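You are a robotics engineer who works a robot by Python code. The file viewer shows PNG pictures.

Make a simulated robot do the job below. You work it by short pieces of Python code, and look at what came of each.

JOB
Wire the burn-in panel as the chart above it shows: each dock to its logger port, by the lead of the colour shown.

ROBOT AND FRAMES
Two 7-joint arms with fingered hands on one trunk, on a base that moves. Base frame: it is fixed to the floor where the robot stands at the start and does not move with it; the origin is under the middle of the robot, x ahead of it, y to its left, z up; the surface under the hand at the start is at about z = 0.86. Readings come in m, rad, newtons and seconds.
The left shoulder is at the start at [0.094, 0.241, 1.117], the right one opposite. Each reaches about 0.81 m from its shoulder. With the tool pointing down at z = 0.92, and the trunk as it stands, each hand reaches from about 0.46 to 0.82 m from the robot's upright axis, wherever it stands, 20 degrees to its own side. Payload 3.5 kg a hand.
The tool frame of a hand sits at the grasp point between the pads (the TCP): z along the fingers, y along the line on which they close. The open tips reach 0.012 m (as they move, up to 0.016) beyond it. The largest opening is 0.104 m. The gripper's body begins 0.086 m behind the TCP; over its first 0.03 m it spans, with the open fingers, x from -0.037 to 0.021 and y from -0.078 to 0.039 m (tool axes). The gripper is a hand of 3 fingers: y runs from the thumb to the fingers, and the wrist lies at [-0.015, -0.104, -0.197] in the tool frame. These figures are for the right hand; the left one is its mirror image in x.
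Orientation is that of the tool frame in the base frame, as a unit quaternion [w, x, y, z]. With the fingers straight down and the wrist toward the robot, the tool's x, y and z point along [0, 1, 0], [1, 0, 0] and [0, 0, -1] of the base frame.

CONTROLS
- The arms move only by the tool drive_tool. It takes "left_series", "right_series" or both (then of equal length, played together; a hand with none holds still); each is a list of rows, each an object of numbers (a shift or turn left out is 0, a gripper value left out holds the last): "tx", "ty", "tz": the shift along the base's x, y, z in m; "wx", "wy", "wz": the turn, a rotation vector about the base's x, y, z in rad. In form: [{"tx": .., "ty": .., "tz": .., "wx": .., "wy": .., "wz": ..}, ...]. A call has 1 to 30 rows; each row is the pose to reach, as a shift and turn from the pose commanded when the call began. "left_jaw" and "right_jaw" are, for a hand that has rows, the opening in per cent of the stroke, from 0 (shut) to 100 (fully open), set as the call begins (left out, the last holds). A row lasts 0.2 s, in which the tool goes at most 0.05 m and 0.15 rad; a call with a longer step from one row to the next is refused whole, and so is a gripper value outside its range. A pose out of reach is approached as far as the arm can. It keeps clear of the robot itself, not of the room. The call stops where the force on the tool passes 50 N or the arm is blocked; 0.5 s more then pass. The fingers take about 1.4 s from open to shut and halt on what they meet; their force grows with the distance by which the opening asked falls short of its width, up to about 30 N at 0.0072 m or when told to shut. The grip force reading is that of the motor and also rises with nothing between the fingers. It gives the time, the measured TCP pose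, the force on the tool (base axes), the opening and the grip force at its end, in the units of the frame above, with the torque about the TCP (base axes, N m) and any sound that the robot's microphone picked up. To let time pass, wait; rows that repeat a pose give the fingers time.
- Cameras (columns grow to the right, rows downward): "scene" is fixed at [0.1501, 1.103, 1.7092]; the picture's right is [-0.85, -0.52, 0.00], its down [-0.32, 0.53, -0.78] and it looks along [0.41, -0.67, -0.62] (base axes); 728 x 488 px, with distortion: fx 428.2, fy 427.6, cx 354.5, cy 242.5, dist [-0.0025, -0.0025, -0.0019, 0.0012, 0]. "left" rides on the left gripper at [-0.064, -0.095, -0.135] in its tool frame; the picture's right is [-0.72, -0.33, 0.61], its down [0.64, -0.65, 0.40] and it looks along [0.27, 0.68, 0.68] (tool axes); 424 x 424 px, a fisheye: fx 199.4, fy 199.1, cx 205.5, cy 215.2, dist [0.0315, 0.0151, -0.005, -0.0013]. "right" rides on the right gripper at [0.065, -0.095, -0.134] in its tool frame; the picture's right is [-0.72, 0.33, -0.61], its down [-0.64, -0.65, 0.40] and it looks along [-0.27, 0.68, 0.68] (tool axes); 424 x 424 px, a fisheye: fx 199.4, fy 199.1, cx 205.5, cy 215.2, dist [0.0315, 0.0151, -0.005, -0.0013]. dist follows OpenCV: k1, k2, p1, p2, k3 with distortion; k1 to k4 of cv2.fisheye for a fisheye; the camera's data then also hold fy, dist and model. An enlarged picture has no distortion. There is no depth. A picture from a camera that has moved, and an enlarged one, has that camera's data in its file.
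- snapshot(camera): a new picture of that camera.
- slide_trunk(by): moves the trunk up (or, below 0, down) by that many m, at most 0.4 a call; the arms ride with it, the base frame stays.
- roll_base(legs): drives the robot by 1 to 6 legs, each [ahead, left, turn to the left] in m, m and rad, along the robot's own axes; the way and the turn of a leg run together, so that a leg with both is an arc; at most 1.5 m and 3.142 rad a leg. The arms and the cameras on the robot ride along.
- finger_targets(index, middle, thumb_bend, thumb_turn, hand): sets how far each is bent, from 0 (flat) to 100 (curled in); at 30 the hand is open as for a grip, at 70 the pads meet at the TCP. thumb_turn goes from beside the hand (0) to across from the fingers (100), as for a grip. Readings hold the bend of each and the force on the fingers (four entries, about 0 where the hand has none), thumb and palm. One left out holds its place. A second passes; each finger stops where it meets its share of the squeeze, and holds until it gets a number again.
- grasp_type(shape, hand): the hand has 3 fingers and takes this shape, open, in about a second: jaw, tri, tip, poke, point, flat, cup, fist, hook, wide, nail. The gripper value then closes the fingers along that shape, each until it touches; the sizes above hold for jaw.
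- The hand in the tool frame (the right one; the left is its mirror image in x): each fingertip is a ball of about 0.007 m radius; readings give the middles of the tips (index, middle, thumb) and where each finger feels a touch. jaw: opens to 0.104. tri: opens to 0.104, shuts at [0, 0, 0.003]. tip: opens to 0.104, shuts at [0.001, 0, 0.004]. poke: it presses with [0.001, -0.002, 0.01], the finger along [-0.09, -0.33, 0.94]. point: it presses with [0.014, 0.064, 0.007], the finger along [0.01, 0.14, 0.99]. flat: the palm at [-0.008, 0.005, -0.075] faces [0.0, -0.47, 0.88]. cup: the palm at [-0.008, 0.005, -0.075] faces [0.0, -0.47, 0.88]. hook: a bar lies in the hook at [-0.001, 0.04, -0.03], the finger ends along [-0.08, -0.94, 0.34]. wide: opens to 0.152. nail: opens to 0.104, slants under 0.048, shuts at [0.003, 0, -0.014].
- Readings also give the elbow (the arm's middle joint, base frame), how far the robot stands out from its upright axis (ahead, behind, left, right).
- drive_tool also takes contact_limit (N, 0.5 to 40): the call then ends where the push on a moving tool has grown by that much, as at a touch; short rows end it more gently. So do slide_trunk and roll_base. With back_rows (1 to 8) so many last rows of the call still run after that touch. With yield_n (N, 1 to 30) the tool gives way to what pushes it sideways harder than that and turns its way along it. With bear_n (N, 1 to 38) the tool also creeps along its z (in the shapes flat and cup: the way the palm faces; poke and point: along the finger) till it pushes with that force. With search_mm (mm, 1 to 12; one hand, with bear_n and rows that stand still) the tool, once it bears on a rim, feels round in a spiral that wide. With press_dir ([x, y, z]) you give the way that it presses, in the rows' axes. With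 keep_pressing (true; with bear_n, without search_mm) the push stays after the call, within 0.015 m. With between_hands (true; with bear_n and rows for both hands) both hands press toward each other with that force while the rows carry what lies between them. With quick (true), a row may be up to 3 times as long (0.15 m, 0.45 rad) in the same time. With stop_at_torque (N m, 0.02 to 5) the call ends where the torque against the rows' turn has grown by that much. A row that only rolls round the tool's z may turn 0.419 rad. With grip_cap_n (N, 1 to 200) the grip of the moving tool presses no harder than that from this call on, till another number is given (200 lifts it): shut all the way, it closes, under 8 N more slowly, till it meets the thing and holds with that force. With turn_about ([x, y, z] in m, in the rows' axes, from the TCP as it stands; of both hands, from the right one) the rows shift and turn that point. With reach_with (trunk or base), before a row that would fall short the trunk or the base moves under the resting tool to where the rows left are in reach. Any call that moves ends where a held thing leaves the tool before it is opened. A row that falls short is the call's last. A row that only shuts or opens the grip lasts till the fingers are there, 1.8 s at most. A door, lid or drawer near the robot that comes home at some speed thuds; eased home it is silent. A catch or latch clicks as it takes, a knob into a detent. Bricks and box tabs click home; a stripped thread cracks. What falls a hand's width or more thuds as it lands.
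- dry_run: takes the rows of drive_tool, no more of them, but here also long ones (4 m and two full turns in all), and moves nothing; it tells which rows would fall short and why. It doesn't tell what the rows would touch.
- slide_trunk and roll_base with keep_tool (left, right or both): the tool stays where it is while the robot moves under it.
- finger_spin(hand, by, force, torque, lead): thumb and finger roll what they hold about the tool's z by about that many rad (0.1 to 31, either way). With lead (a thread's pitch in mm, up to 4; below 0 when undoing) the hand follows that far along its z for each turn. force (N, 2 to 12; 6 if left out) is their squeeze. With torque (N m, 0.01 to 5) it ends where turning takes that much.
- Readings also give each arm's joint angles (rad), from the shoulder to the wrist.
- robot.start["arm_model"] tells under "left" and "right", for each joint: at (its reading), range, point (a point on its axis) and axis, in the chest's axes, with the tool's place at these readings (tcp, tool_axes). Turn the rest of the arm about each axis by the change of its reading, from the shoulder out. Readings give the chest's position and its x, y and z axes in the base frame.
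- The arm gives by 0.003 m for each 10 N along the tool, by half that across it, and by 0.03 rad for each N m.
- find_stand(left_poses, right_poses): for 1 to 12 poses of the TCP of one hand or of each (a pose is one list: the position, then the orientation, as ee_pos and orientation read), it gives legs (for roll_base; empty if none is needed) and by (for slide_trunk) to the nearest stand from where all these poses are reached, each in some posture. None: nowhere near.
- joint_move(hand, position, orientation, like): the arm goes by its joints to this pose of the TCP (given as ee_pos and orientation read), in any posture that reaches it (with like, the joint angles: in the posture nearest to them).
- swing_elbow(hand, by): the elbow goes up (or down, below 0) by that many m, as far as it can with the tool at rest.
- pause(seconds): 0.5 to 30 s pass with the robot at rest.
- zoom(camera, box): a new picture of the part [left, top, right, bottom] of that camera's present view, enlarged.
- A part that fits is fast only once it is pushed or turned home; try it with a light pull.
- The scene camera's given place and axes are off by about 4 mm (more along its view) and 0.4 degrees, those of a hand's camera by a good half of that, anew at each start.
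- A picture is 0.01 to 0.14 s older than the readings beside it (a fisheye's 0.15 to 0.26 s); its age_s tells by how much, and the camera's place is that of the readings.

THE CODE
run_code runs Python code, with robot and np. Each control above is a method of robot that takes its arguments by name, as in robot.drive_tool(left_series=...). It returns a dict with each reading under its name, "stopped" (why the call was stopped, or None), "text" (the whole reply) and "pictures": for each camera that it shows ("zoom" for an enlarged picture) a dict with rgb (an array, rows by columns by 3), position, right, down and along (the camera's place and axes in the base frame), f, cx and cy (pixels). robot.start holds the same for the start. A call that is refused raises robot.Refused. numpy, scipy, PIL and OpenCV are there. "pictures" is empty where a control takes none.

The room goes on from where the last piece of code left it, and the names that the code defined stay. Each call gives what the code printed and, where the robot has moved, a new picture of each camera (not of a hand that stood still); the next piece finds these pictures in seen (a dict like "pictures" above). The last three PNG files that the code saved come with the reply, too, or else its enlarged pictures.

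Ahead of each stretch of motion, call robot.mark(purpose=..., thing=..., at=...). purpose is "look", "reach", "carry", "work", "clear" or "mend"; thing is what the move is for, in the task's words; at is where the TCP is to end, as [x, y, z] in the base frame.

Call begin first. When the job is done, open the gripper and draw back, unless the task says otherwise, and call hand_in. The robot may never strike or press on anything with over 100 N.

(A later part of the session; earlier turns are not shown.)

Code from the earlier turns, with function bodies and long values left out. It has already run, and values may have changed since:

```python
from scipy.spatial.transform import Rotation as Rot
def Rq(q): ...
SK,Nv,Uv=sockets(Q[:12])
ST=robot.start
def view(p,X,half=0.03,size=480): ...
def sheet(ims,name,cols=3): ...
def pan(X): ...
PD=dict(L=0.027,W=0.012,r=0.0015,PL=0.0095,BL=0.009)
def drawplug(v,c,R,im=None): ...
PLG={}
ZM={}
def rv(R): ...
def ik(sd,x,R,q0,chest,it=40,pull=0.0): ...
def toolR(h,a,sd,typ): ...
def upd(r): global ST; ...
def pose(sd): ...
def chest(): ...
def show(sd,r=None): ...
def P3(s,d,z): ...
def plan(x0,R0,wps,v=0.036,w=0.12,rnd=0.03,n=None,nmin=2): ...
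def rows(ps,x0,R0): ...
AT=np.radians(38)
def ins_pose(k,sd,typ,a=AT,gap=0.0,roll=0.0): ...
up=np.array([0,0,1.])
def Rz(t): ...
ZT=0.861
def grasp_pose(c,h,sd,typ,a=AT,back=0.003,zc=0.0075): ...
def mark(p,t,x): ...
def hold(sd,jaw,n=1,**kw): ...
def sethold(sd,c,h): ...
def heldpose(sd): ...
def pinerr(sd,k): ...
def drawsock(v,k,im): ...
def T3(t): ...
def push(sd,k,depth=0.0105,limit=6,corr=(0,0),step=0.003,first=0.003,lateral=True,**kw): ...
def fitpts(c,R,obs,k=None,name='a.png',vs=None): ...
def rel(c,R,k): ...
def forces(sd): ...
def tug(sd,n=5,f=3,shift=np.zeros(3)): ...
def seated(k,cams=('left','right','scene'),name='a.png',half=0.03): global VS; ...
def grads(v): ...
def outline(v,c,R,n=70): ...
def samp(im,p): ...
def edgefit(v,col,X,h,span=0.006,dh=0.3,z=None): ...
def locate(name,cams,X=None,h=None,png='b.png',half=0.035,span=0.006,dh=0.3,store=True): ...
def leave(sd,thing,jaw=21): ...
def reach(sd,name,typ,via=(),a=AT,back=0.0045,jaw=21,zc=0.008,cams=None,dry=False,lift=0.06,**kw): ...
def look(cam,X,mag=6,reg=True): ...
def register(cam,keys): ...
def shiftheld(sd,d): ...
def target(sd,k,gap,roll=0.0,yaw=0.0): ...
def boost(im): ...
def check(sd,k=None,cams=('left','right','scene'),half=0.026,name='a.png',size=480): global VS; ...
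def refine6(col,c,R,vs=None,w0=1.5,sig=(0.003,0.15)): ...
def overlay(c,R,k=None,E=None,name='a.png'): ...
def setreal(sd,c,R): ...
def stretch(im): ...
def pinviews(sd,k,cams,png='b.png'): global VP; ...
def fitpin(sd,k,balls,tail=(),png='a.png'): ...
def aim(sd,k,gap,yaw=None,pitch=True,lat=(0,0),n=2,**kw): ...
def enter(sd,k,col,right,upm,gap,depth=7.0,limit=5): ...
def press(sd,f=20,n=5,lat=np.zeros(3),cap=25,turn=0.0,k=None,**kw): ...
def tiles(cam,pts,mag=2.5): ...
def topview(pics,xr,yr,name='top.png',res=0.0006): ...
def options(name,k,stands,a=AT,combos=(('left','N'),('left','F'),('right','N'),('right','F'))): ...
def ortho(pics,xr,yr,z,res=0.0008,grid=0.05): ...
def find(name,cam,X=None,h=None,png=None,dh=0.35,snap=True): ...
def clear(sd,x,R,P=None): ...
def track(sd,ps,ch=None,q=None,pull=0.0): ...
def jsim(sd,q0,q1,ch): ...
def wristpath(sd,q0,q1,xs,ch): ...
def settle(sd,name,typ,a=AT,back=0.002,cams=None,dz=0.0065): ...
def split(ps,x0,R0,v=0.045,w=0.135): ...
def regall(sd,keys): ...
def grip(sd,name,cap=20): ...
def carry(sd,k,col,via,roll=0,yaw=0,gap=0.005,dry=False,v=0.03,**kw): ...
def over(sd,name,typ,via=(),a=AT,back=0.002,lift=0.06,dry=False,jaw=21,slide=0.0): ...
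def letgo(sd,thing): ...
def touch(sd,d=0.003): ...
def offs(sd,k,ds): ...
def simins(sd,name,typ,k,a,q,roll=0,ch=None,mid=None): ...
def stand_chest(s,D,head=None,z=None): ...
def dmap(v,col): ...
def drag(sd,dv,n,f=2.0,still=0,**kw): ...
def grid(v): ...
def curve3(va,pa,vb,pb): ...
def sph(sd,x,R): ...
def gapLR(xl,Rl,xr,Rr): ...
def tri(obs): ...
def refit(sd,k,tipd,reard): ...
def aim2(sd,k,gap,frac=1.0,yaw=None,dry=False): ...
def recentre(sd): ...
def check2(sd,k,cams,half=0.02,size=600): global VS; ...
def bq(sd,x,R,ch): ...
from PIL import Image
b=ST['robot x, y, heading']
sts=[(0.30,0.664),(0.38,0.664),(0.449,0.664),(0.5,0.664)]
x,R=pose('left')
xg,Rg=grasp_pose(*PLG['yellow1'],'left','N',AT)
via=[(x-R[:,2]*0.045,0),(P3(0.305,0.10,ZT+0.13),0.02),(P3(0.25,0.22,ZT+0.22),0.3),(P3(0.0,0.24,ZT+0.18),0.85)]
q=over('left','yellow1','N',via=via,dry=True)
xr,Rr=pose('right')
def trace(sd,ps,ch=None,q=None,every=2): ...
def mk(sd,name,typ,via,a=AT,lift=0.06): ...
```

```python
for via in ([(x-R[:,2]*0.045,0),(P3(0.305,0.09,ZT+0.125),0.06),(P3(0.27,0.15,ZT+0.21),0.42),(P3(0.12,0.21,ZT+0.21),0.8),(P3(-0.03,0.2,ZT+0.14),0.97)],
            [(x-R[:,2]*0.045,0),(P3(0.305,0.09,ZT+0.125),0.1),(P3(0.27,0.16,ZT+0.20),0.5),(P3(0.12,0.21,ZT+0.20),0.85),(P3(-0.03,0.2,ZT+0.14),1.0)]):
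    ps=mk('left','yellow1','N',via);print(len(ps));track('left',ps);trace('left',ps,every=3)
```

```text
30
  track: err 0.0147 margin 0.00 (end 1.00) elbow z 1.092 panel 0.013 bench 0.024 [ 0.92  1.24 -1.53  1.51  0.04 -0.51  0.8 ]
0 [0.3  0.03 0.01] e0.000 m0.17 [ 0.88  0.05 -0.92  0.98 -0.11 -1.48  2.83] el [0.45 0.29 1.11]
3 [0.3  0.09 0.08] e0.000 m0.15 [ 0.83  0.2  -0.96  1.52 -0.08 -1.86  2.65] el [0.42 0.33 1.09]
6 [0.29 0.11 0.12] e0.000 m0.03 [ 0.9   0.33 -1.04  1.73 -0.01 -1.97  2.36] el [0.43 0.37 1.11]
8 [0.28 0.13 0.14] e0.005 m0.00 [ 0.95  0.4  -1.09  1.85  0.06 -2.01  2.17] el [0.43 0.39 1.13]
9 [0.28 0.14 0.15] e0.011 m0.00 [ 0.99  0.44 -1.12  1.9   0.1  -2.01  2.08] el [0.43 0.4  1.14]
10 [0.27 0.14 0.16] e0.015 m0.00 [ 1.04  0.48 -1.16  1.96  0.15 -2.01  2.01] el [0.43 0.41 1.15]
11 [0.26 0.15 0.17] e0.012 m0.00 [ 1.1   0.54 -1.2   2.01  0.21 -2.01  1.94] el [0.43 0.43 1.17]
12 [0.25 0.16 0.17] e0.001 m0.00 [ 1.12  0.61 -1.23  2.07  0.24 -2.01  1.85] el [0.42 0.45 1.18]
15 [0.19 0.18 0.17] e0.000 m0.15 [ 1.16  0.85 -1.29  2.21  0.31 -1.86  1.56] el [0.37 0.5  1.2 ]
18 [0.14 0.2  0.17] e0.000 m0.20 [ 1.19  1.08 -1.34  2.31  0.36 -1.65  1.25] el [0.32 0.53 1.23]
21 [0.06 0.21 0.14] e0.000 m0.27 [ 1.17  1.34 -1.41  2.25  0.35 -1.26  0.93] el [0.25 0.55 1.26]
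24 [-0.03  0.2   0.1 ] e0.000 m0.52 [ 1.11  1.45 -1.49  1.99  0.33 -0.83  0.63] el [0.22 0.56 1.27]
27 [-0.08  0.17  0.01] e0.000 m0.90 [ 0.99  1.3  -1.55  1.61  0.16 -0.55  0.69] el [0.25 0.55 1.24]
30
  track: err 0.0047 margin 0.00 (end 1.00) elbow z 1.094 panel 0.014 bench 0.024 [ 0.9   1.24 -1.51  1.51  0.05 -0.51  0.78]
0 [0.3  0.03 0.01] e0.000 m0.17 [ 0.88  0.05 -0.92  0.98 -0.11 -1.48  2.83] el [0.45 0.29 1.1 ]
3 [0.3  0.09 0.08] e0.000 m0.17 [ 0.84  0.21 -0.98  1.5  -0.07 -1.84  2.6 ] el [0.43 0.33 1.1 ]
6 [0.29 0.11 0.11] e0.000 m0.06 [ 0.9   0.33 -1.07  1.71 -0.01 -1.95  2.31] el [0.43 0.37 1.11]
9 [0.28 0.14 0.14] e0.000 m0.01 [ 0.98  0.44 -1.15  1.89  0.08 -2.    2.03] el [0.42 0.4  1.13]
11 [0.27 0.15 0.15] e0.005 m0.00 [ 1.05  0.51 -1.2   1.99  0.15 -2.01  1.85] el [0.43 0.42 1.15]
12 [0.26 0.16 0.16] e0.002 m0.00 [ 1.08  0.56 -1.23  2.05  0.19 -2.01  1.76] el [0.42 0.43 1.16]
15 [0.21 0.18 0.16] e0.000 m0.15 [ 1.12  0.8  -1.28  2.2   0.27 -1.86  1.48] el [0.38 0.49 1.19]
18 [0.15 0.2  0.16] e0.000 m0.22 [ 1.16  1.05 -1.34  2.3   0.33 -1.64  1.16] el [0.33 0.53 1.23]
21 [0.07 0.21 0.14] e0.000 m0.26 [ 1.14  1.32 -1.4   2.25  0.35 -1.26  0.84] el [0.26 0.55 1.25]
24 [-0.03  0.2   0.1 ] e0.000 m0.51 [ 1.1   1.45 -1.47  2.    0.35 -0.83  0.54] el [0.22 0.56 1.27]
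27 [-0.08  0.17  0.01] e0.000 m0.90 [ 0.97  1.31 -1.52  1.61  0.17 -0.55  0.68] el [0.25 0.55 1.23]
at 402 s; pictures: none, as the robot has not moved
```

```python
d2=np.radians
for via in ([(x-R[:,2]*0.045,0),(P3(0.305,0.09,ZT+0.125),0.06),(P3(0.27,0.15,ZT+0.21),toolR(d2(-25),d2(10),'left','F')),(P3(0.12,0.21,ZT+0.21),toolR(d2(-65),d2(-18),'left','F')),(P3(-0.03,0.2,ZT+0.14),0.97)],
            [(x-R[:,2]*0.045,0),(P3(0.305,0.09,ZT+0.125),0.06),(P3(0.26,0.13,ZT+0.20),toolR(d2(-30),d2(25),'left','F')),(P3(0.12,0.20,ZT+0.21),toolR(d2(-75),d2(-5),'left','F')),(P3(-0.03,0.2,ZT+0.14),0.97)],
            [(x-R[:,2]*0.045,0),(P3(0.305,0.09,ZT+0.125),0.06),(P3(0.27,0.14,ZT+0.20),toolR(d2(-10),d2(0),'left','F')),(P3(0.12,0.20,ZT+0.21),toolR(d2(-55),d2(-30),'left','F')),(P3(-0.03,0.2,ZT+0.14),0.97)]):
    ps=mk('left','yellow1','N',via);print(len(ps));track('left',ps);trace('left',ps,every=4)
```

```text
30
  track: err 0.0114 margin 0.00 (end 1.00) elbow z 1.092 panel 0.013 bench 0.024 [ 0.86  1.24 -1.46  1.51  0.06 -0.51  0.76]
0 [0.3  0.03 0.01] e0.000 m0.17 [ 0.88  0.05 -0.92  0.97 -0.11 -1.48  2.83] el [0.45 0.29 1.11]
4 [0.3 0.1 0.1] e0.000 m0.10 [ 0.85  0.25 -0.96  1.6  -0.02 -1.91  2.54] el [0.42 0.34 1.1 ]
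8 [0.28 0.13 0.14] e0.006 m0.00 [ 0.97  0.39 -0.98  1.8   0.22 -2.01  2.13] el [0.43 0.39 1.13]
9 [0.28 0.14 0.15] e0.011 m0.00 [ 1.02  0.43 -1.01  1.83  0.32 -2.01  2.06] el [0.43 0.4  1.15]
10 [0.27 0.14 0.16] e0.011 m0.00 [ 1.1   0.48 -1.07  1.85  0.44 -2.01  2.01] el [0.44 0.41 1.17]
11 [0.27 0.15 0.17] e0.007 m0.00 [ 1.18  0.53 -1.12  1.88  0.54 -2.01  1.95] el [0.44 0.43 1.19]
12 [0.25 0.16 0.17] e0.000 m0.00 [ 1.19  0.6  -1.14  1.93  0.58 -2.01  1.84] el [0.43 0.44 1.2 ]
16 [0.17 0.19 0.17] e0.000 m0.15 [ 1.23  0.89 -1.2   2.09  0.66 -1.85  1.4 ] el [0.37 0.5  1.22]
20 [0.07 0.21 0.15] e0.000 m0.35 [ 1.18  1.21 -1.29  2.16  0.58 -1.49  0.93] el [0.29 0.55 1.25]
24 [-0.03  0.2   0.09] e0.000 m0.53 [ 1.04  1.45 -1.41  1.99  0.33 -0.83  0.61] el [0.22 0.56 1.27]
28 [-0.08  0.17 -0.01] e0.000 m0.97 [ 0.88  1.26 -1.46  1.54  0.1  -0.53  0.73] el [0.25 0.55 1.22]
30
  track: err 0.0000 margin 0.14 (end 1.00) elbow z 1.092 panel 0.014 bench 0.024 [ 0.64  1.22 -1.16  1.51  0.12 -0.52  0.59]
0 [0.3  0.03 0.01] e0.000 m0.17 [ 0.88  0.05 -0.92  0.98 -0.11 -1.48  2.83] el [0.45 0.29 1.11]
4 [0.3 0.1 0.1] e0.000 m0.14 [ 0.83  0.27 -0.96  1.63 -0.04 -1.87  2.55] el [0.42 0.35 1.1 ]
8 [0.27 0.12 0.14] e0.000 m0.19 [ 0.89  0.51 -0.97  1.91  0.19 -1.82  2.15] el [0.4  0.42 1.13]
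12 [0.23 0.15 0.16] e0.000 m0.33 [ 0.95  0.77 -0.94  2.06  0.46 -1.68  1.71] el [0.37 0.48 1.17]
16 [0.16 0.18 0.17] e0.000 m0.38 [ 0.98  1.05 -0.93  2.13  0.7  -1.49  1.23] el [0.31 0.53 1.21]
20 [0.07 0.2  0.15] e0.000 m0.39 [ 0.93  1.29 -0.99  2.13  0.72 -1.24  0.77] el [0.25 0.55 1.24]
24 [-0.03  0.2   0.1 ] e0.000 m0.52 [ 0.76  1.44 -1.11  1.99  0.34 -0.85  0.56] el [0.21 0.56 1.26]
28 [-0.08  0.17 -0.01] e0.000 m0.97 [ 0.66  1.24 -1.17  1.54  0.15 -0.54  0.57] el [0.24 0.54 1.2 ]
31
  track: err 0.0294 margin 0.00 (end 0.55) elbow z 1.092 panel 0.007 bench 0.024 [ 1.28  1.21 -2.01  1.51 -0.06 -0.51  1.07]
0 [0.3  0.03 0.01] e0.000 m0.17 [ 0.88  0.05 -0.92  0.98 -0.11 -1.48  2.83] el [0.45 0.29 1.1 ]
4 [0.3 0.1 0.1] e0.000 m0.07 [ 0.87  0.22 -0.94  1.56 -0.01 -1.94  2.53] el [0.43 0.34 1.1 ]
6 [0.29 0.11 0.12] e0.013 m0.00 [ 0.95  0.26 -0.95  1.58  0.14 -2.01  2.33] el [0.44 0.35 1.12]
7 [0.29 0.12 0.13] e0.028 m0.00 [ 1.03  0.29 -1.01  1.58  0.27 -2.01  2.28] el [0.45 0.36 1.14]
8 [0.28 0.12 0.14] e0.029 m0.00 [ 1.16  0.34 -1.14  1.58  0.48 -2.01  2.29] el [0.46 0.38 1.18]
9 [0.28 0.13 0.15] e0.018 m0.00 [ 1.32  0.38 -1.31  1.56  0.71 -2.01  2.3 ] el [0.47 0.39 1.22]
10 [0.27 0.14 0.16] e0.007 m0.00 [ 1.44  0.39 -1.45  1.54  0.88 -2.01  2.25] el [0.48 0.39 1.25]
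12 [0.24 0.15 0.16] e0.000 m0.00 [ 1.52  0.48 -1.55  1.62  0.94 -2.    2.07] el [0.47 0.42 1.27]
16 [0.17 0.18 0.17] e0.000 m0.08 [ 1.6   0.7  -1.68  1.85  0.89 -1.93  1.63] el [0.43 0.47 1.29]
20 [0.08 0.2  0.15] e0.000 m0.34 [ 1.65  1.   -1.83  2.06  0.68 -1.67  1.2 ] el [0.36 0.52 1.29]
24 [-0.01  0.2   0.11] e0.000 m0.45 [ 1.6   1.39 -1.97  2.06  0.36 -1.01  0.79] el [0.24 0.56 1.29]
28 [-0.08  0.17  0.01] e0.000 m0.52 [ 1.39  1.28 -2.04  1.61  0.07 -0.54  0.92] el [0.27 0.55 1.26]
at 402 s; pictures: none, as the robot has not moved
```

```python
v0=letgo('left','yellow plug in G')
via=[v0,(P3(0.305,0.09,ZT+0.125),0.06),(P3(0.26,0.14,ZT+0.205),toolR(d2(-32),d2(27),'left','F')),(P3(0.13,0.215,ZT+0.21),toolR(d2(-75),d2(-3),'left','F')),(P3(-0.03,0.2,ZT+0.14),0.97)]
ps=mk('left','yellow1','N',via);print(len(ps));track('left',ps)
x0,R0=pose('left')
if len(ps)<=30:
    over('left','yellow1','N',via=via)
else:
    mark('reach','plug of the yellow lead',ps[-1][0])
    ps=ps[:0]
```

```text
left t 404.4 stop: None | tcp [0.8258 0.2761 0.9044] pan [0.2991 0.0167 0.0033] F [-0.5, 0.2, -0.5] w 0.0232 grip 0.0 
   q [0.918, 0.002, -0.916, 0.834, -0.11, -1.396, 2.841] elbow [0.4546, 0.2743, 1.1161]
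   fingers [0.0, 0.0, 0.1, 0.0, 0.0, 0.1] [[-0.0001, 0.0191, 0.004], [0.0088, -0.0036, -0.05], [0.0003, -0.0187, 0.0034]]
30
  track: err 0.0000 margin 0.14 (end 1.00) elbow z 1.092 panel 0.006 bench 0.024 [ 0.63  1.22 -1.15  1.51  0.13 -0.52  0.58]
left t 410.8 stop: None | tcp [0.6023 0.6214 0.8792] pan [-0.0801  0.1763 -0.0219] F [0.2, -0.3, -0.2] w 0.0231 grip 0.0 
   q [0.618, 1.215, -1.141, 1.511, 0.112, -0.518, 0.592] elbow [0.2444, 0.5381, 1.196]
at 411 s; pictures: scene, left
```

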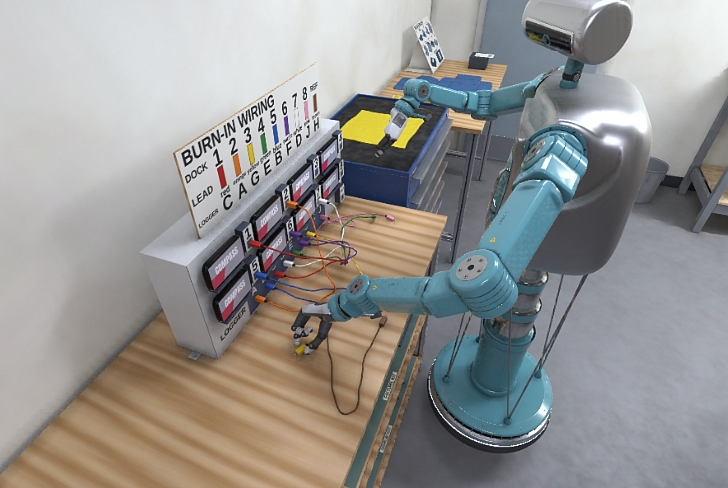

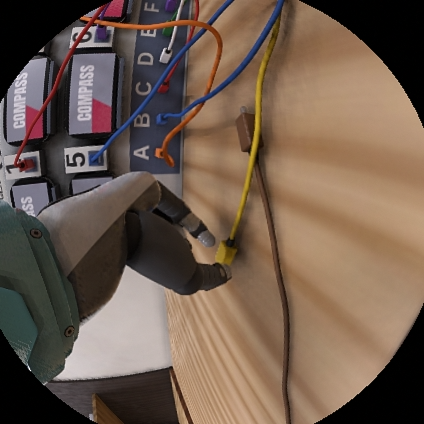

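```python
c,h=PLG['yellow1']
sheet([drawplug(v,c,Rz(h)) for v in[view(look(cm,c),c,0.03,400) for cm in('left','scene')]],'a.png')
z=robot.zoom(camera='scene',box=[270,190,400,310])['pictures']['zoom'];Image.fromarray(z['rgb']).save('b.png')
X=P3(0.25,0.15,ZT+0.04);v=view(look('right',X,2),X,0.22,900);Image.fromarray(v['rgb']).save('c.png')
```

```text
at 411 s; pictures: a.png, b.png, c.png
```

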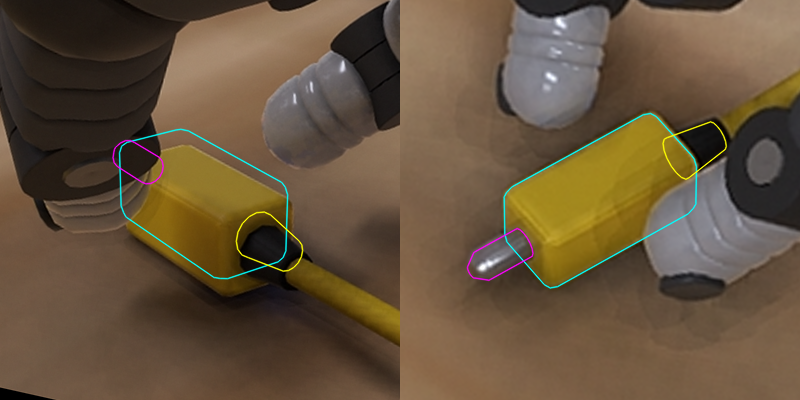

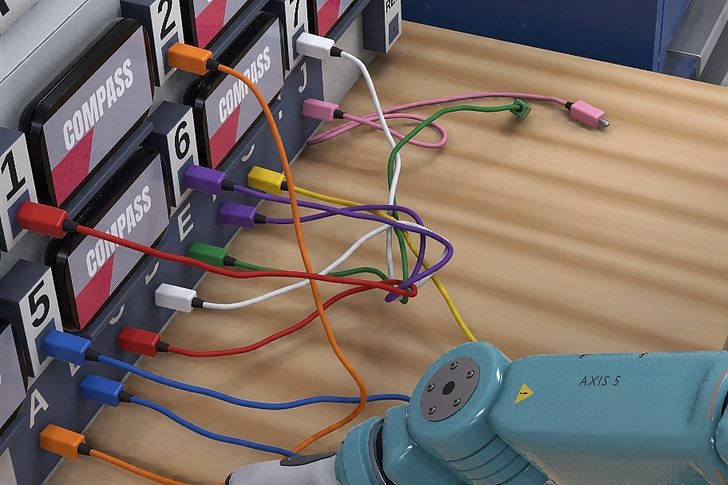

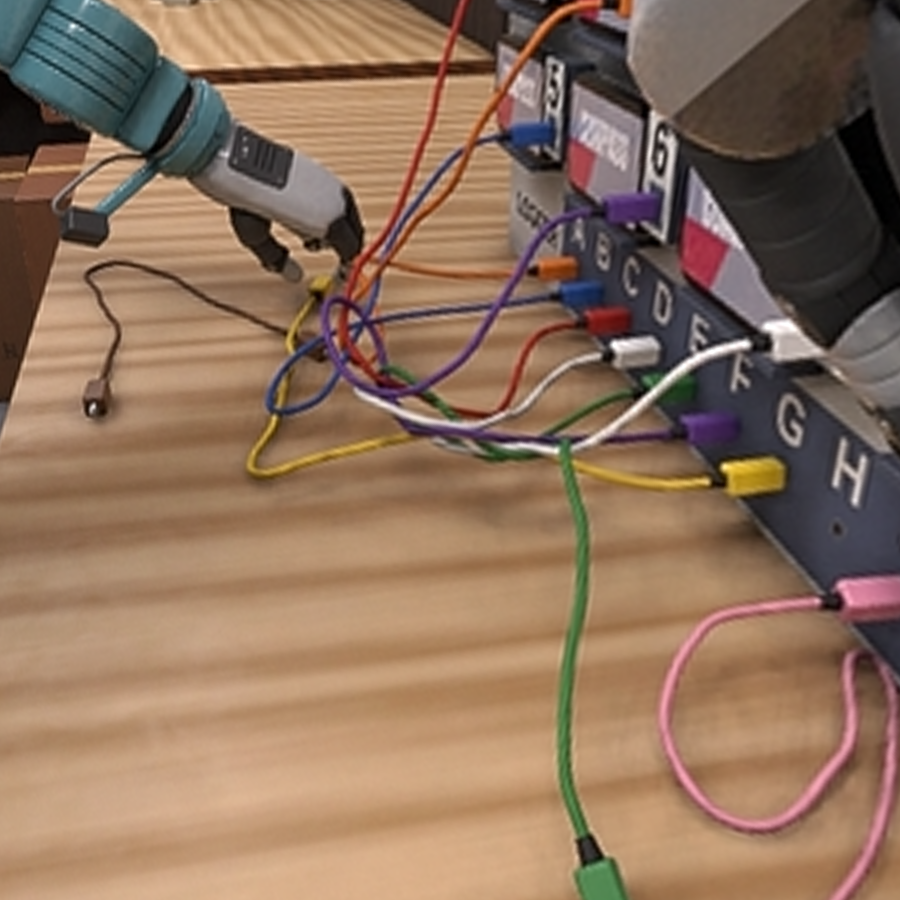

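```python
settle('left','yellow1','N',dz=0.005)
```

```text
left t 412.2 stop: stopped in row 3 (left hand): the force on the tool changed by as much as was asked; the commanded pose now lies on the row's line, as far along as the tool got | tcp [0.6045 0.6218 0.8722] pan [-0.0801  0.174  -0.0289] F [-0.2, 0.0, 1.6] w 0.0226 grip 0.1 
   q [0.611, 1.19, -1.136, 1.478, 0.096, -0.506, 0.595] elbow [0.2469, 0.5341, 1.1884]
   tips z [0.8691 0.8697]
at 412 s; pictures: scene, left, a.png
```

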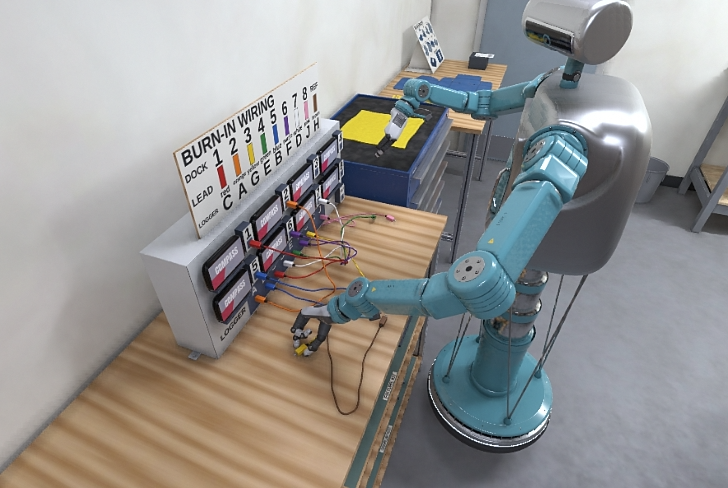

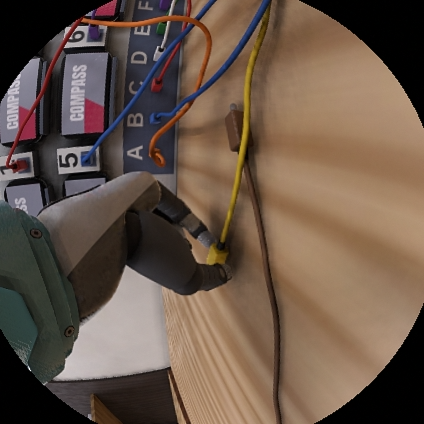

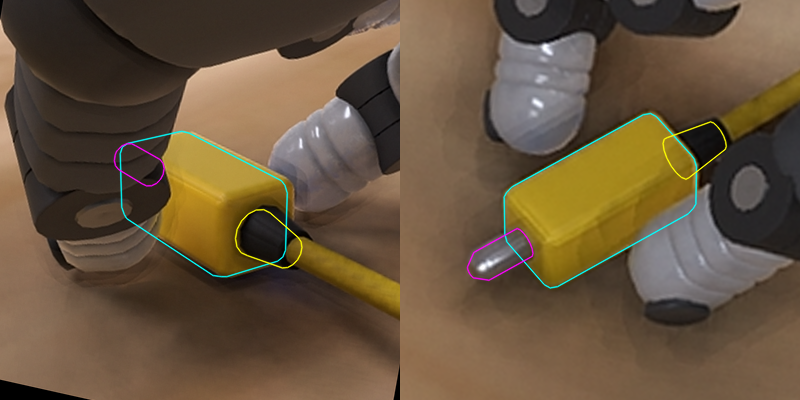

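```python
grip('left','yellow1')
def mkc(sd,k,via,roll=0,yaw=0,gap=0.007,v=0.03):
    xi,Ri=target(sd,k,gap,roll,yaw);x0,R0=pose(sd);w=rv(Ri@R0.T)
    W=[(p,Rot.from_rotvec(w*f).as_matrix()@R0) for p,f in via]+[(xi-Nv*0.022+up*0.003,Ri),(xi-Nv*0.002,Ri)]
    return split(plan(x0,R0,W,v=v,rnd=0.03),x0,R0,w=0.148)+[(xi,Ri)]*2
x,R=pose('left')
via=[(x+up*0.04,0),(P3(-0.03,0.27,ZT+0.09),0.0),(P3(0.08,0.29,ZT+0.15),0.1),(P3(0.24,0.22,ZT+0.23),0.55),(P3(0.34,0.12,ZT+0.245),0.95)]
ps=mkc('left','3',via,yaw=-0.05,v=0.034);print(len(ps));track('left',ps);trace('left',ps,every=2)
```

```text
left t 412.9 stop: None | tcp [0.6053 0.6209 0.8728] pan [-0.079   0.1734 -0.0283] F [0.4, -0.3, 2.0] w 0.0081 grip 3.6 
   q [0.613, 1.19, -1.134, 1.478, 0.096, -0.506, 0.597] elbow [0.2462, 0.5362, 1.1919]
   fingers [3.3, 0.0, 0.0, 0.0, 1.1, 0.1] [[-0.0013, 0.0117, 0.0053], [0.0086, -0.0041, -0.047], [0.0, -0.0125, 0.0027]]
held at [ 0.0003 -0.0004  0.0076]
   square grip
24
  track: err 0.0000 margin 0.00 (end 0.99) elbow z 1.200 panel 0.022 bench 0.032 [ 1.26  0.59 -1.1   1.5   1.37 -0.9  -1.09]
0 [-0.08  0.17 -0.01] e0.000 m0.99 [ 0.64  1.22 -1.14  1.53  0.15 -0.53  0.56] el [0.24 0.54 1.2 ]
2 [-0.06  0.2   0.02] e0.000 m0.74 [ 0.61  1.37 -1.13  1.78  0.14 -0.64  0.63] el [0.22 0.55 1.23]
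4 [-0.03  0.26  0.05] e0.000 m0.44 [ 0.52  1.53 -1.14  2.07  0.01 -0.78  0.82] el [0.19 0.56 1.27]
6 [0.02 0.28 0.08] e0.000 m0.22 [ 0.53  1.56 -1.13  2.29  0.04 -0.92  0.78] el [0.18 0.56 1.28]
8 [0.08 0.29 0.11] e0.000 m0.04 [ 0.58  1.51 -1.09  2.48  0.12 -1.11  0.67] el [0.19 0.56 1.27]
10 [0.13 0.27 0.14] e0.000 m0.00 [ 0.68  1.4  -1.03  2.51  0.28 -1.12  0.44] el [0.22 0.55 1.25]
12 [0.19 0.24 0.16] e0.000 m0.03 [ 0.81  1.25 -1.    2.48  0.48 -1.14  0.2 ] el [0.25 0.55 1.22]
14 [0.24 0.22 0.19] e0.000 m0.12 [ 0.96  1.08 -1.    2.39  0.67 -1.14 -0.03] el [0.3  0.53 1.21]
16 [0.29 0.17 0.2 ] e0.000 m0.35 [ 1.07  0.93 -1.04  2.16  0.89 -1.01 -0.35] el [0.35 0.51 1.21]
18 [0.34 0.12 0.2 ] e0.000 m0.65 [ 1.19  0.76 -1.09  1.86  1.19 -0.92 -0.77] el [0.4  0.48 1.21]
20 [0.35 0.07 0.2 ] e0.000 m0.95 [ 1.25  0.62 -1.11  1.57  1.35 -0.91 -1.04] el [0.43 0.45 1.21]
22 [0.35 0.06 0.2 ] e0.000 m0.99 [ 1.26  0.59 -1.1   1.5   1.37 -0.9  -1.09] el [0.44 0.44 1.22]
at 413 s; pictures: scene, left
```

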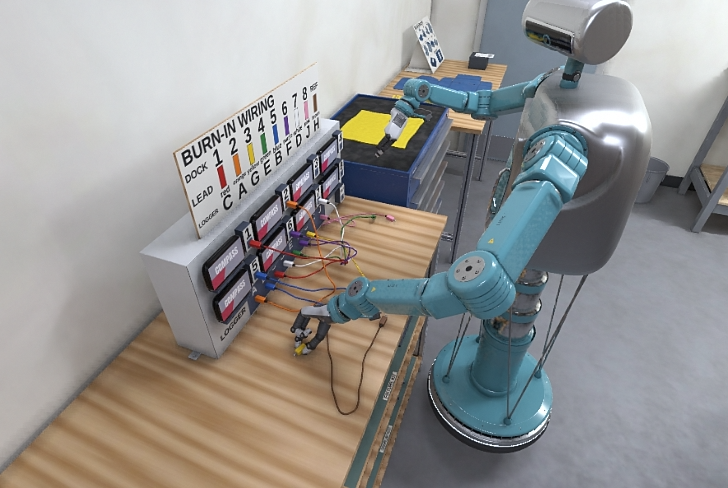

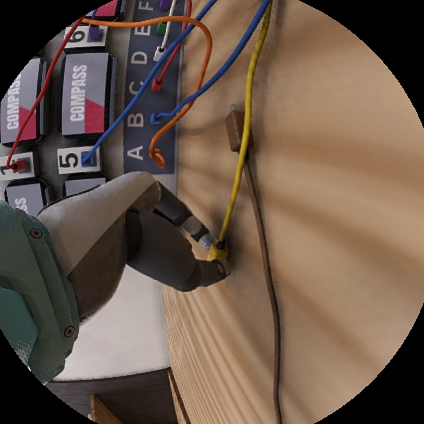

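```python
for via in ([(x+up*0.04,0),(P3(-0.05,0.27,ZT+0.08),0.2),(P3(0.06,0.30,ZT+0.12),0.6),(P3(0.2,0.25,ZT+0.19),0.9),(P3(0.33,0.13,ZT+0.245),1)],
            [(x+up*0.04,0),(P3(-0.05,0.27,ZT+0.07),0.3),(P3(0.06,0.30,ZT+0.10),0.8),(P3(0.2,0.25,ZT+0.17),1),(P3(0.33,0.13,ZT+0.245),1)]):
    ps=mkc('left','3',via,yaw=-0.05,v=0.034);print(len(ps));track('left',ps);trace('left',ps,every=3)
    print(robot.dry_run(left_series=rows(ps,*pose('left')))['text'][:200])
```

```text
25
  track: err 0.0714 margin 0.00 (end 0.00) elbow z 1.199 panel 0.022 bench 0.031 [-1.07  2.57  0.73  1.51 -0.21  0.2   1.25]
0 [-0.08  0.17 -0.01] e0.000 m0.99 [ 0.64  1.22 -1.14  1.52  0.14 -0.53  0.56] el [0.24 0.54 1.2 ]
3 [-0.06  0.24  0.03] e0.000 m0.64 [ 0.51  1.52 -1.14  1.87 -0.03 -0.46  0.75] el [0.19 0.56 1.27]
6 [0.   0.28 0.06] e0.000 m0.41 [ 0.47  1.71 -1.2   2.11 -0.4  -0.3   0.97] el [0.16 0.55 1.32]
9 [0.08 0.29 0.09] e0.000 m0.26 [ 0.24  1.76 -0.91  2.25 -0.28 -0.15  0.71] el [0.17 0.55 1.34]
12 [0.17 0.26 0.13] e0.000 m0.21 [-0.49  1.92 -0.03  2.31  0.1  -0.14  0.47] el [0.24 0.55 1.37]
15 [0.24 0.21 0.17] e0.000 m0.32 [-0.78  2.2   0.39  2.2   0.21 -0.1   0.58] el [0.32 0.52 1.4 ]
18 [0.31 0.14 0.2 ] e0.000 m0.06 [-0.87  2.5   0.57  1.94  0.32  0.    0.68] el [0.4  0.46 1.43]
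19 [0.33 0.12 0.2 ] e0.013 m0.00 [-0.9   2.57  0.59  1.83  0.34  0.06  0.72] el [0.41 0.44 1.43]
20 [0.35 0.09 0.2 ] e0.050 m0.00 [-0.95  2.57  0.62  1.69  0.29  0.12  0.81] el [0.42 0.44 1.42]
21 [0.35 0.07 0.2 ] e0.068 m0.00 [-1.    2.57  0.64  1.59  0.17  0.16  0.93] el [0.42 0.45 1.41]
22 [0.35 0.06 0.2 ] e0.071 m0.00 [-1.04  2.57  0.68  1.53  0.04  0.19  1.04] el [0.43 0.45 1.4 ]
23 [0.35 0.06 0.2 ] e0.067 m0.00 [-1.06  2.57  0.71  1.52 -0.09  0.2   1.15] el [0.43 0.44 1.4 ]
24 [0.35 0.06 0.2 ] e0.061 m0.00 [-1.07  2.57  0.73  1.51 -0.21  0.2   1.25] el [0.43 0.44 1.39]
every row is in reach
left fingertips at the last pose, as now bent (base frame): [[0.798, 0.204, 1.096], [0.772, 0.217, 1.143], [0.794, 0.229, 1.098]]
27
  track: err 0.1359 margin 0.00 (end 0.00) elbow z 1.200 panel 0.022 bench 0.032 [-0.91  2.57  0.38  1.59 -1.94 -0.29  3.  ]
0 [-0.08  0.17 -0.01] e0.000 m0.99 [ 0.64  1.22 -1.14  1.53  0.15 -0.53  0.56] el [0.24 0.54 1.2 ]
3 [-0.06  0.24  0.02] e0.000 m0.69 [ 0.5   1.51 -1.14  1.82 -0.08 -0.36  0.75] el [0.19 0.56 1.27]
6 [-0.01  0.28  0.04] e0.000 m0.55 [ 0.54  1.67 -1.29  1.97 -0.94 -0.15  1.41] el [0.17 0.55 1.31]
9 [0.05 0.3  0.06] e0.000 m0.22 [ 0.13  1.74 -0.89  2.04 -2.48 -0.16  2.79] el [0.18 0.55 1.33]
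12 [0.13 0.28 0.09] e0.000 m0.00 [-0.43  1.84 -0.23  2.16 -2.64 -0.1   3.  ] el [0.22 0.55 1.35]
15 [0.21 0.24 0.13] e0.000 m0.00 [-0.74  2.05  0.23  2.2  -2.46 -0.03  3.  ] el [0.29 0.54 1.38]
18 [0.27 0.18 0.17] e0.000 m0.00 [-0.88  2.3   0.52  2.07 -2.19  0.02  3.  ] el [0.36 0.5  1.4 ]
21 [0.34 0.12 0.2 ] e0.046 m0.00 [-0.84  2.57  0.48  1.82 -1.91 -0.15  3.  ] el [0.4  0.44 1.44]
22 [0.35 0.09 0.2 ] e0.092 m0.00 [-0.87  2.57  0.43  1.71 -1.92 -0.22  3.  ] el [0.41 0.45 1.43]
23 [0.35 0.07 0.2 ] e0.121 m0.00 [-0.89  2.57  0.4   1.64 -1.93 -0.26  3.  ] el [0.41 0.45 1.43]
24 [0.35 0.06 0.2 ] e0.133 m0.00 [-0.9   2.57  0.38  1.6  -1.94 -0.28  3.  ] el [0.41 0.45 1.42]
25 [0.35 0.06 0.2 ] e0.136 m0.00 [-0.91  2.57  0.38  1.59 -1.94 -0.29  3.  ] el [0.41 0.45 1.42]
26 [0.35 0.06 0.2 ] e0.136 m0.00 [-0.91  2.57  0.38  1.59 -1.94 -0.29  3.  ] el [0.41 0.45 1.42]
every row is in reach
left fingertips at the last pose, as now bent (base frame): [[0.798, 0.204, 1.096], [0.772, 0.217, 1.143], [0.794, 0.229, 1.098]]
at 413 s; pictures: scene
```

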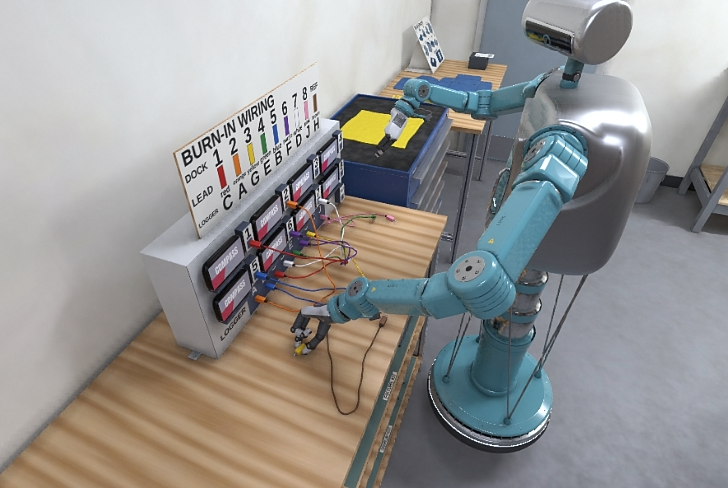

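```python
for via in ([(x+up*0.04,0),(P3(-0.03,0.25,ZT+0.10),0.03),(P3(0.08,0.265,ZT+0.16),0.2),(P3(0.23,0.21,ZT+0.23),0.6),(P3(0.34,0.12,ZT+0.245),0.95)],
            [(x+up*0.04,0),(P3(-0.03,0.26,ZT+0.10),0.06),(P3(0.08,0.28,ZT+0.16),0.28),(P3(0.23,0.22,ZT+0.23),0.65),(P3(0.34,0.12,ZT+0.245),0.95)]):
    ps=mkc('left','3',via,yaw=-0.05,v=0.034);print(len(ps));track('left',ps);trace('left',ps,every=3)
print(ST['left_grip force'] if 'left_grip force' in ST else [k for k in ST if 'left' in k])
```

```text
24
  track: err 0.0000 margin 0.08 (end 0.99) elbow z 1.199 panel 0.022 bench 0.031 [ 1.26  0.59 -1.11  1.5   1.38 -0.9  -1.09]
0 [-0.08  0.17 -0.01] e0.000 m0.99 [ 0.64  1.22 -1.14  1.53  0.14 -0.53  0.56] el [0.24 0.54 1.2 ]
3 [-0.05  0.22  0.04] e0.000 m0.60 [ 0.6   1.45 -1.13  1.92  0.13 -0.69  0.66] el [0.2  0.55 1.25]
6 [0.02 0.26 0.09] e0.000 m0.27 [ 0.6   1.56 -1.12  2.25  0.14 -0.83  0.65] el [0.19 0.56 1.28]
9 [0.1  0.26 0.13] e0.000 m0.08 [ 0.68  1.49 -1.05  2.43  0.31 -0.95  0.42] el [0.2  0.56 1.27]
12 [0.19 0.23 0.17] e0.000 m0.10 [ 0.86  1.28 -1.    2.41  0.6  -1.    0.05] el [0.25 0.55 1.23]
15 [0.27 0.18 0.19] e0.000 m0.29 [ 1.04  1.02 -1.03  2.22  0.87 -0.99 -0.3 ] el [0.32 0.52 1.21]
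18 [0.34 0.12 0.2 ] e0.000 m0.67 [ 1.2   0.75 -1.1   1.84  1.21 -0.92 -0.79] el [0.4  0.48 1.21]
21 [0.35 0.06 0.2 ] e0.000 m0.99 [ 1.26  0.59 -1.11  1.51  1.37 -0.9  -1.08] el [0.43 0.44 1.22]
24
  track: err 0.0000 margin 0.05 (end 0.98) elbow z 1.200 panel 0.022 bench 0.032 [ 1.23  0.57 -1.06  1.5   1.35 -0.93 -1.1 ]
0 [-0.08  0.17 -0.01] e0.000 m0.99 [ 0.64  1.22 -1.14  1.53  0.15 -0.53  0.56] el [0.24 0.54 1.2 ]
3 [-0.05  0.23  0.04] e0.000 m0.59 [ 0.58  1.47 -1.14  1.92  0.11 -0.65  0.68] el [0.2  0.55 1.26]
6 [0.02 0.27 0.09] e0.000 m0.25 [ 0.56  1.62 -1.13  2.26  0.07 -0.73  0.69] el [0.18 0.56 1.3 ]
9 [0.1  0.27 0.13] e0.000 m0.06 [ 0.62  1.58 -1.03  2.46  0.28 -0.8   0.41] el [0.18 0.56 1.29]
12 [0.19 0.24 0.17] e0.000 m0.08 [ 0.79  1.33 -0.94  2.44  0.65 -0.92 -0.02] el [0.24 0.55 1.24]
15 [0.27 0.19 0.19] e0.000 m0.28 [ 0.99  1.03 -0.97  2.24  0.91 -0.99 -0.37] el [0.32 0.52 1.21]
18 [0.34 0.12 0.2 ] e0.000 m0.66 [ 1.16  0.74 -1.04  1.85  1.19 -0.95 -0.8 ] el [0.4  0.48 1.2 ]
21 [0.35 0.06 0.2 ] e0.000 m0.98 [ 1.23  0.58 -1.06  1.51  1.35 -0.93 -1.09] el [0.43 0.44 1.21]
['left_ee_pos', 'left_orientation', 'left_contact_force', 'left_wrist_torque', 'left_width', 'left_grip_force', 'left_shape', 'left_bend', 'left_finger forces', 'left_fingertips', 'left_joint angles', 'left_elbow', 'trunk travel left (down, up)', "left joints allow a turn about the tool's z of", 'left_touch', 'stopped in row 4 (left hand)', 'left_mean force', 'stopped in row 6 (left hand)', 'stopped in row 2 (left hand)', 'stopped in row 5 (left hand)', 'stopped in row 3 (left hand)', 'left hand out of reach, approached as far as the arm can']
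at 413 s; pictures: none, as the robot has not moved
```

```python
via=[(x+up*0.04,0),(P3(-0.03,0.255,ZT+0.10),0.04),(P3(0.08,0.27,ZT+0.16),0.22),(P3(0.23,0.215,ZT+0.23),0.6),(P3(0.34,0.12,ZT+0.245),0.95)]
ps=mkc('left','3',via,yaw=-0.05,v=0.034)
mark('carry','yellow lead to dock 3',target('left','3',-PD['PL'],0,-0.05)[0])
upd(robot.drive_tool(left_series=rows(ps[:13],*pose('left'))));show('left');forces('left');recentre('left')
z=robot.zoom(camera='scene',box=[250,170,430,350])['pictures']['zoom'];Image.fromarray(z['rgb']).save('b.png')
X=P3(0.2,0.2,ZT+0.08);v=view(look('right',X,2),X,0.22,800);Image.fromarray(v['rgb']).save('c.png')
```

```text
left t 416.2 stop: None | tcp [0.5928 0.3484 1.0685] pan [0.1871 0.2335 0.1674] F [0.1, 0.7, 0.7] w 0.0083 grip 8.7 
   q [0.841, 1.299, -0.997, 2.435, 0.592, -0.988, 0.058] elbow [0.2464, 0.5504, 1.2332]
   force right -0.7 out -0.2 up 0.7 [8.4, 0.0, 0.1, 0.0, 8.4, 0.0] [-0.0018, 0.0097, 0.0039] [-0.0001, -0.0119, 0.0028]
at 417 s; pictures: scene, left, b.png, c.png
```

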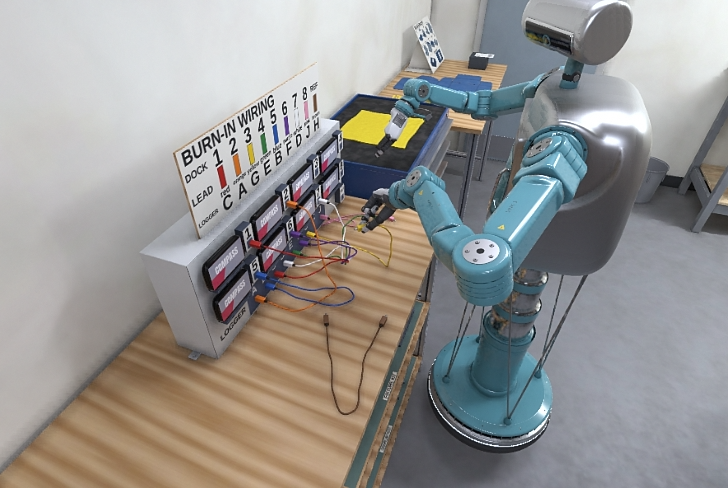

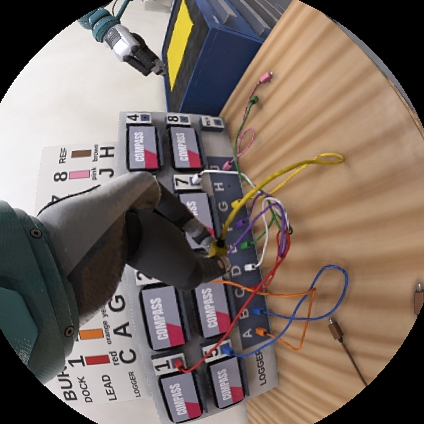

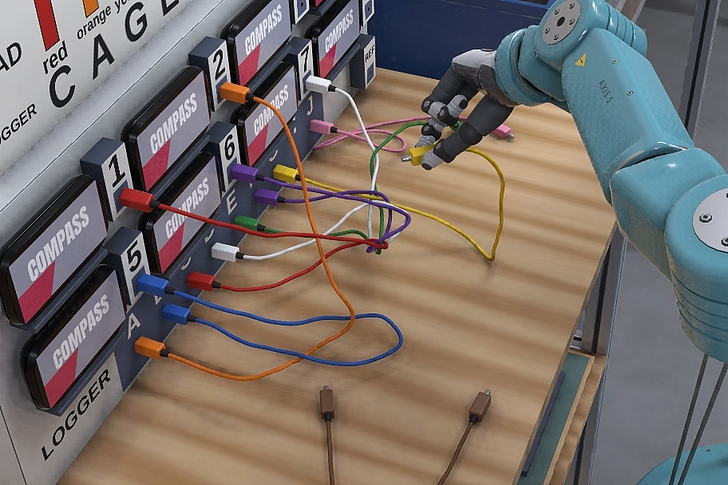

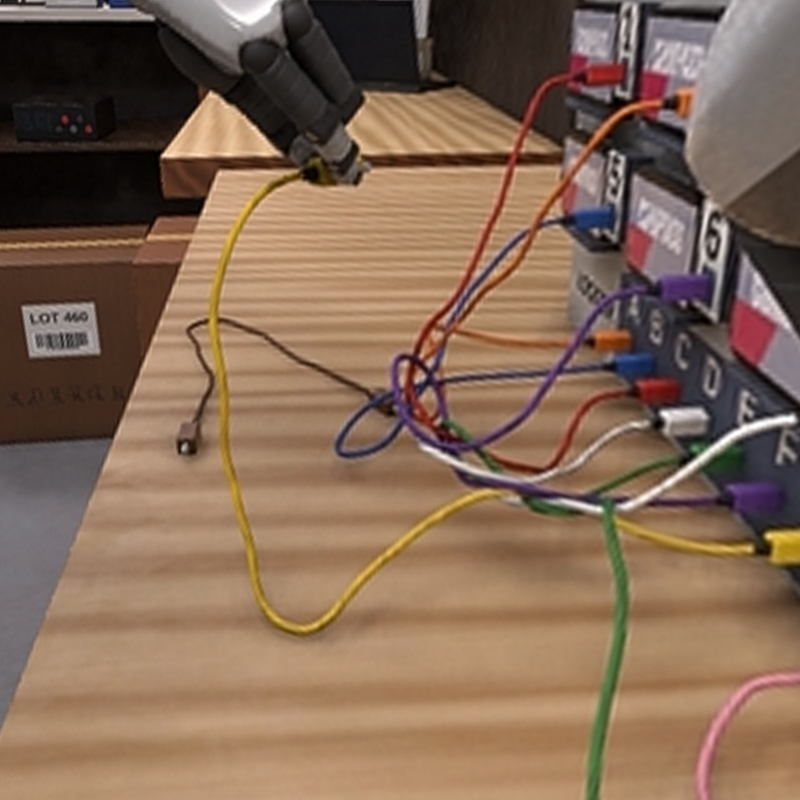

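```python
carry('left','3','yellow',[(P3(0.26,0.19,ZT+0.232),0.3),(P3(0.34,0.12,ZT+0.245),0.9)],yaw=-0.05,gap=0.007,left_jaw=0,grip_cap_n=20)
recentre('left')
register('right','H48R');register('left','7GH2')
check('left','3',size=480)
```

```text
left t 419.4 stop: None | tcp [0.7964 0.2144 1.1033] pan [0.3547 0.0565 0.2022] F [-0.2, 0.0, 0.5] w 0.0096 grip 9.3 
   q [1.246, 0.581, -1.075, 1.501, 1.354, -0.92, -1.082] elbow [0.4363, 0.4404, 1.2141]
   force right -0.0 out 0.2 up 0.5 [8.1, 0.0, 0.1, 0.0, 8.2, 0.1] [-0.0003, 0.0093, 0.0047] [-0.0018, -0.0117, 0.0029]
  register right ['H', 'R'] shift mm [0.  3.7 0.6] turn mrad [ 1.4 -0.8 -0.4] worst 0.4
  register left ['H'] shift mm [0.4 0.  0.3] turn mrad [-0.1 -0.6  0.1] worst 0.0
   pin tip: right -0.4, gap 6.0, up 1.4 mm; axis right 2.4 up -0.0 deg
at 420 s; pictures: scene, left, a.png
```

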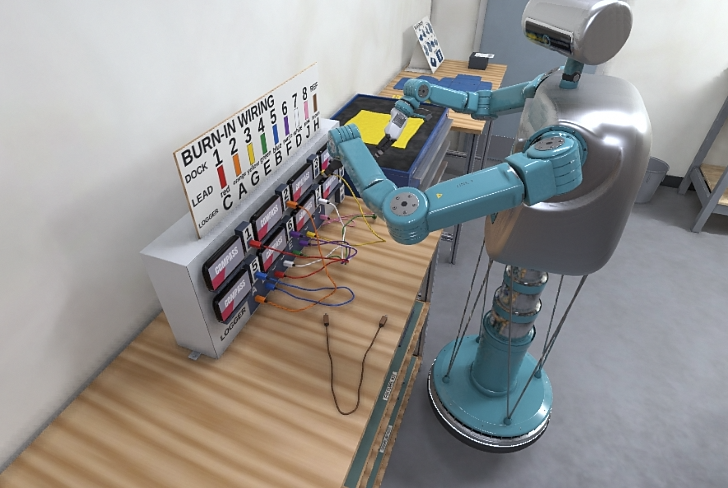

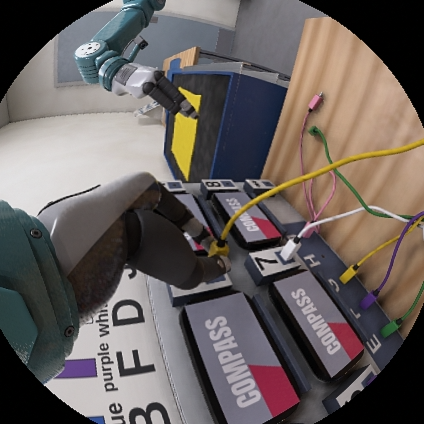

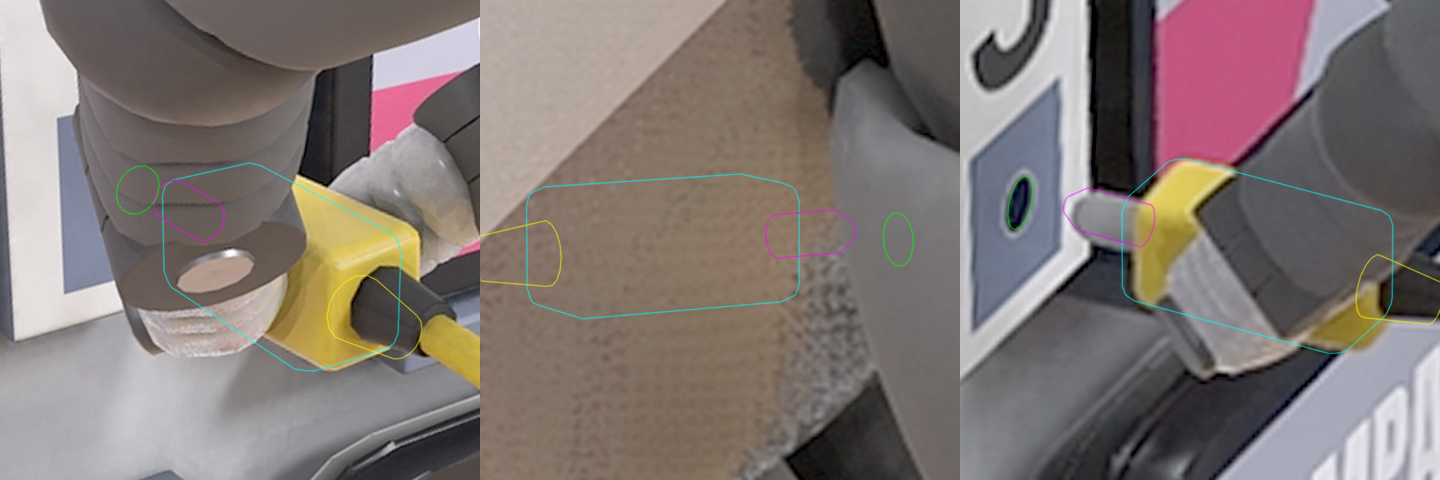

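```python
o=refit('left','3',[None,None,np.array([9,5])],[np.array([20,-9]),None,np.array([12,-2])])
check('left','3',cams=('left','scene'),size=700)
```

```text
res [-0.4  0.8 -0.  -0.   0.2 -0.9]
   pin tip: right 0.2, gap 6.8, up 0.7 mm; axis right 0.8 up -1.6 deg
   pin tip: right 0.2, gap 6.8, up 0.7 mm; axis right 0.8 up -1.6 deg
at 420 s; pictures: a.png
```

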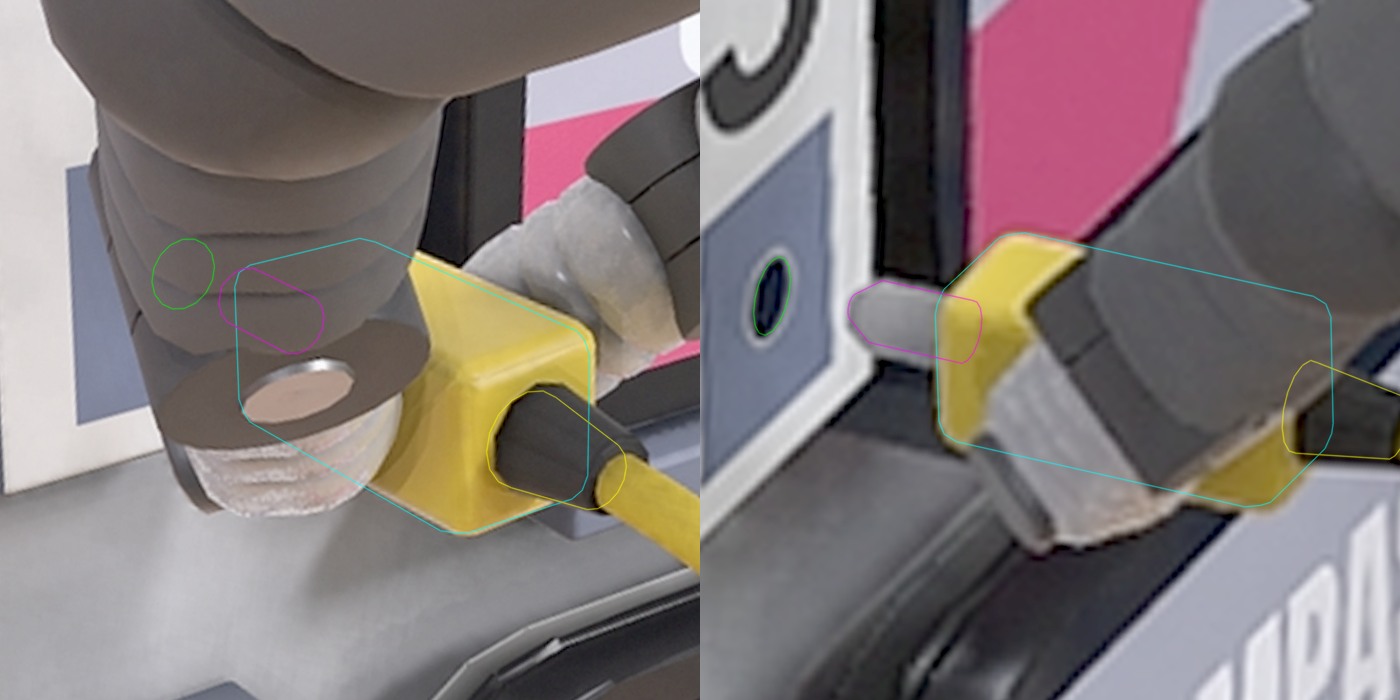

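```python
d=enter('left','3','yellow',0.2,0.5,6.8)
seated('3',('left','scene'),name='a.png')
```

```text
left t 421.6 stop: stopped in row 5 (left hand): the force on the tool changed by as much as was asked; the commanded pose now lies on the row's line, as far along as the tool got | tcp [0.808  0.2159 1.1041] pan [0.3552 0.0448 0.203 ] F [-0.2, 0.3, 0.2] w 0.0083 grip 16.0 
   q [1.255, 0.553, -1.07, 1.442, 1.374, -0.923, -1.122] elbow [0.4442, 0.4352, 1.2132]
   force right -0.3 out 0.1 up 0.2 [12.8, 0.0, 0.0, 0.0, 12.8, 0.1] [-0.0086, 0.0088, 0.0035] [0.0035, -0.0092, 0.0014]
   depth by the arm 4.9 mm
at 422 s; pictures: scene, left, a.png
```

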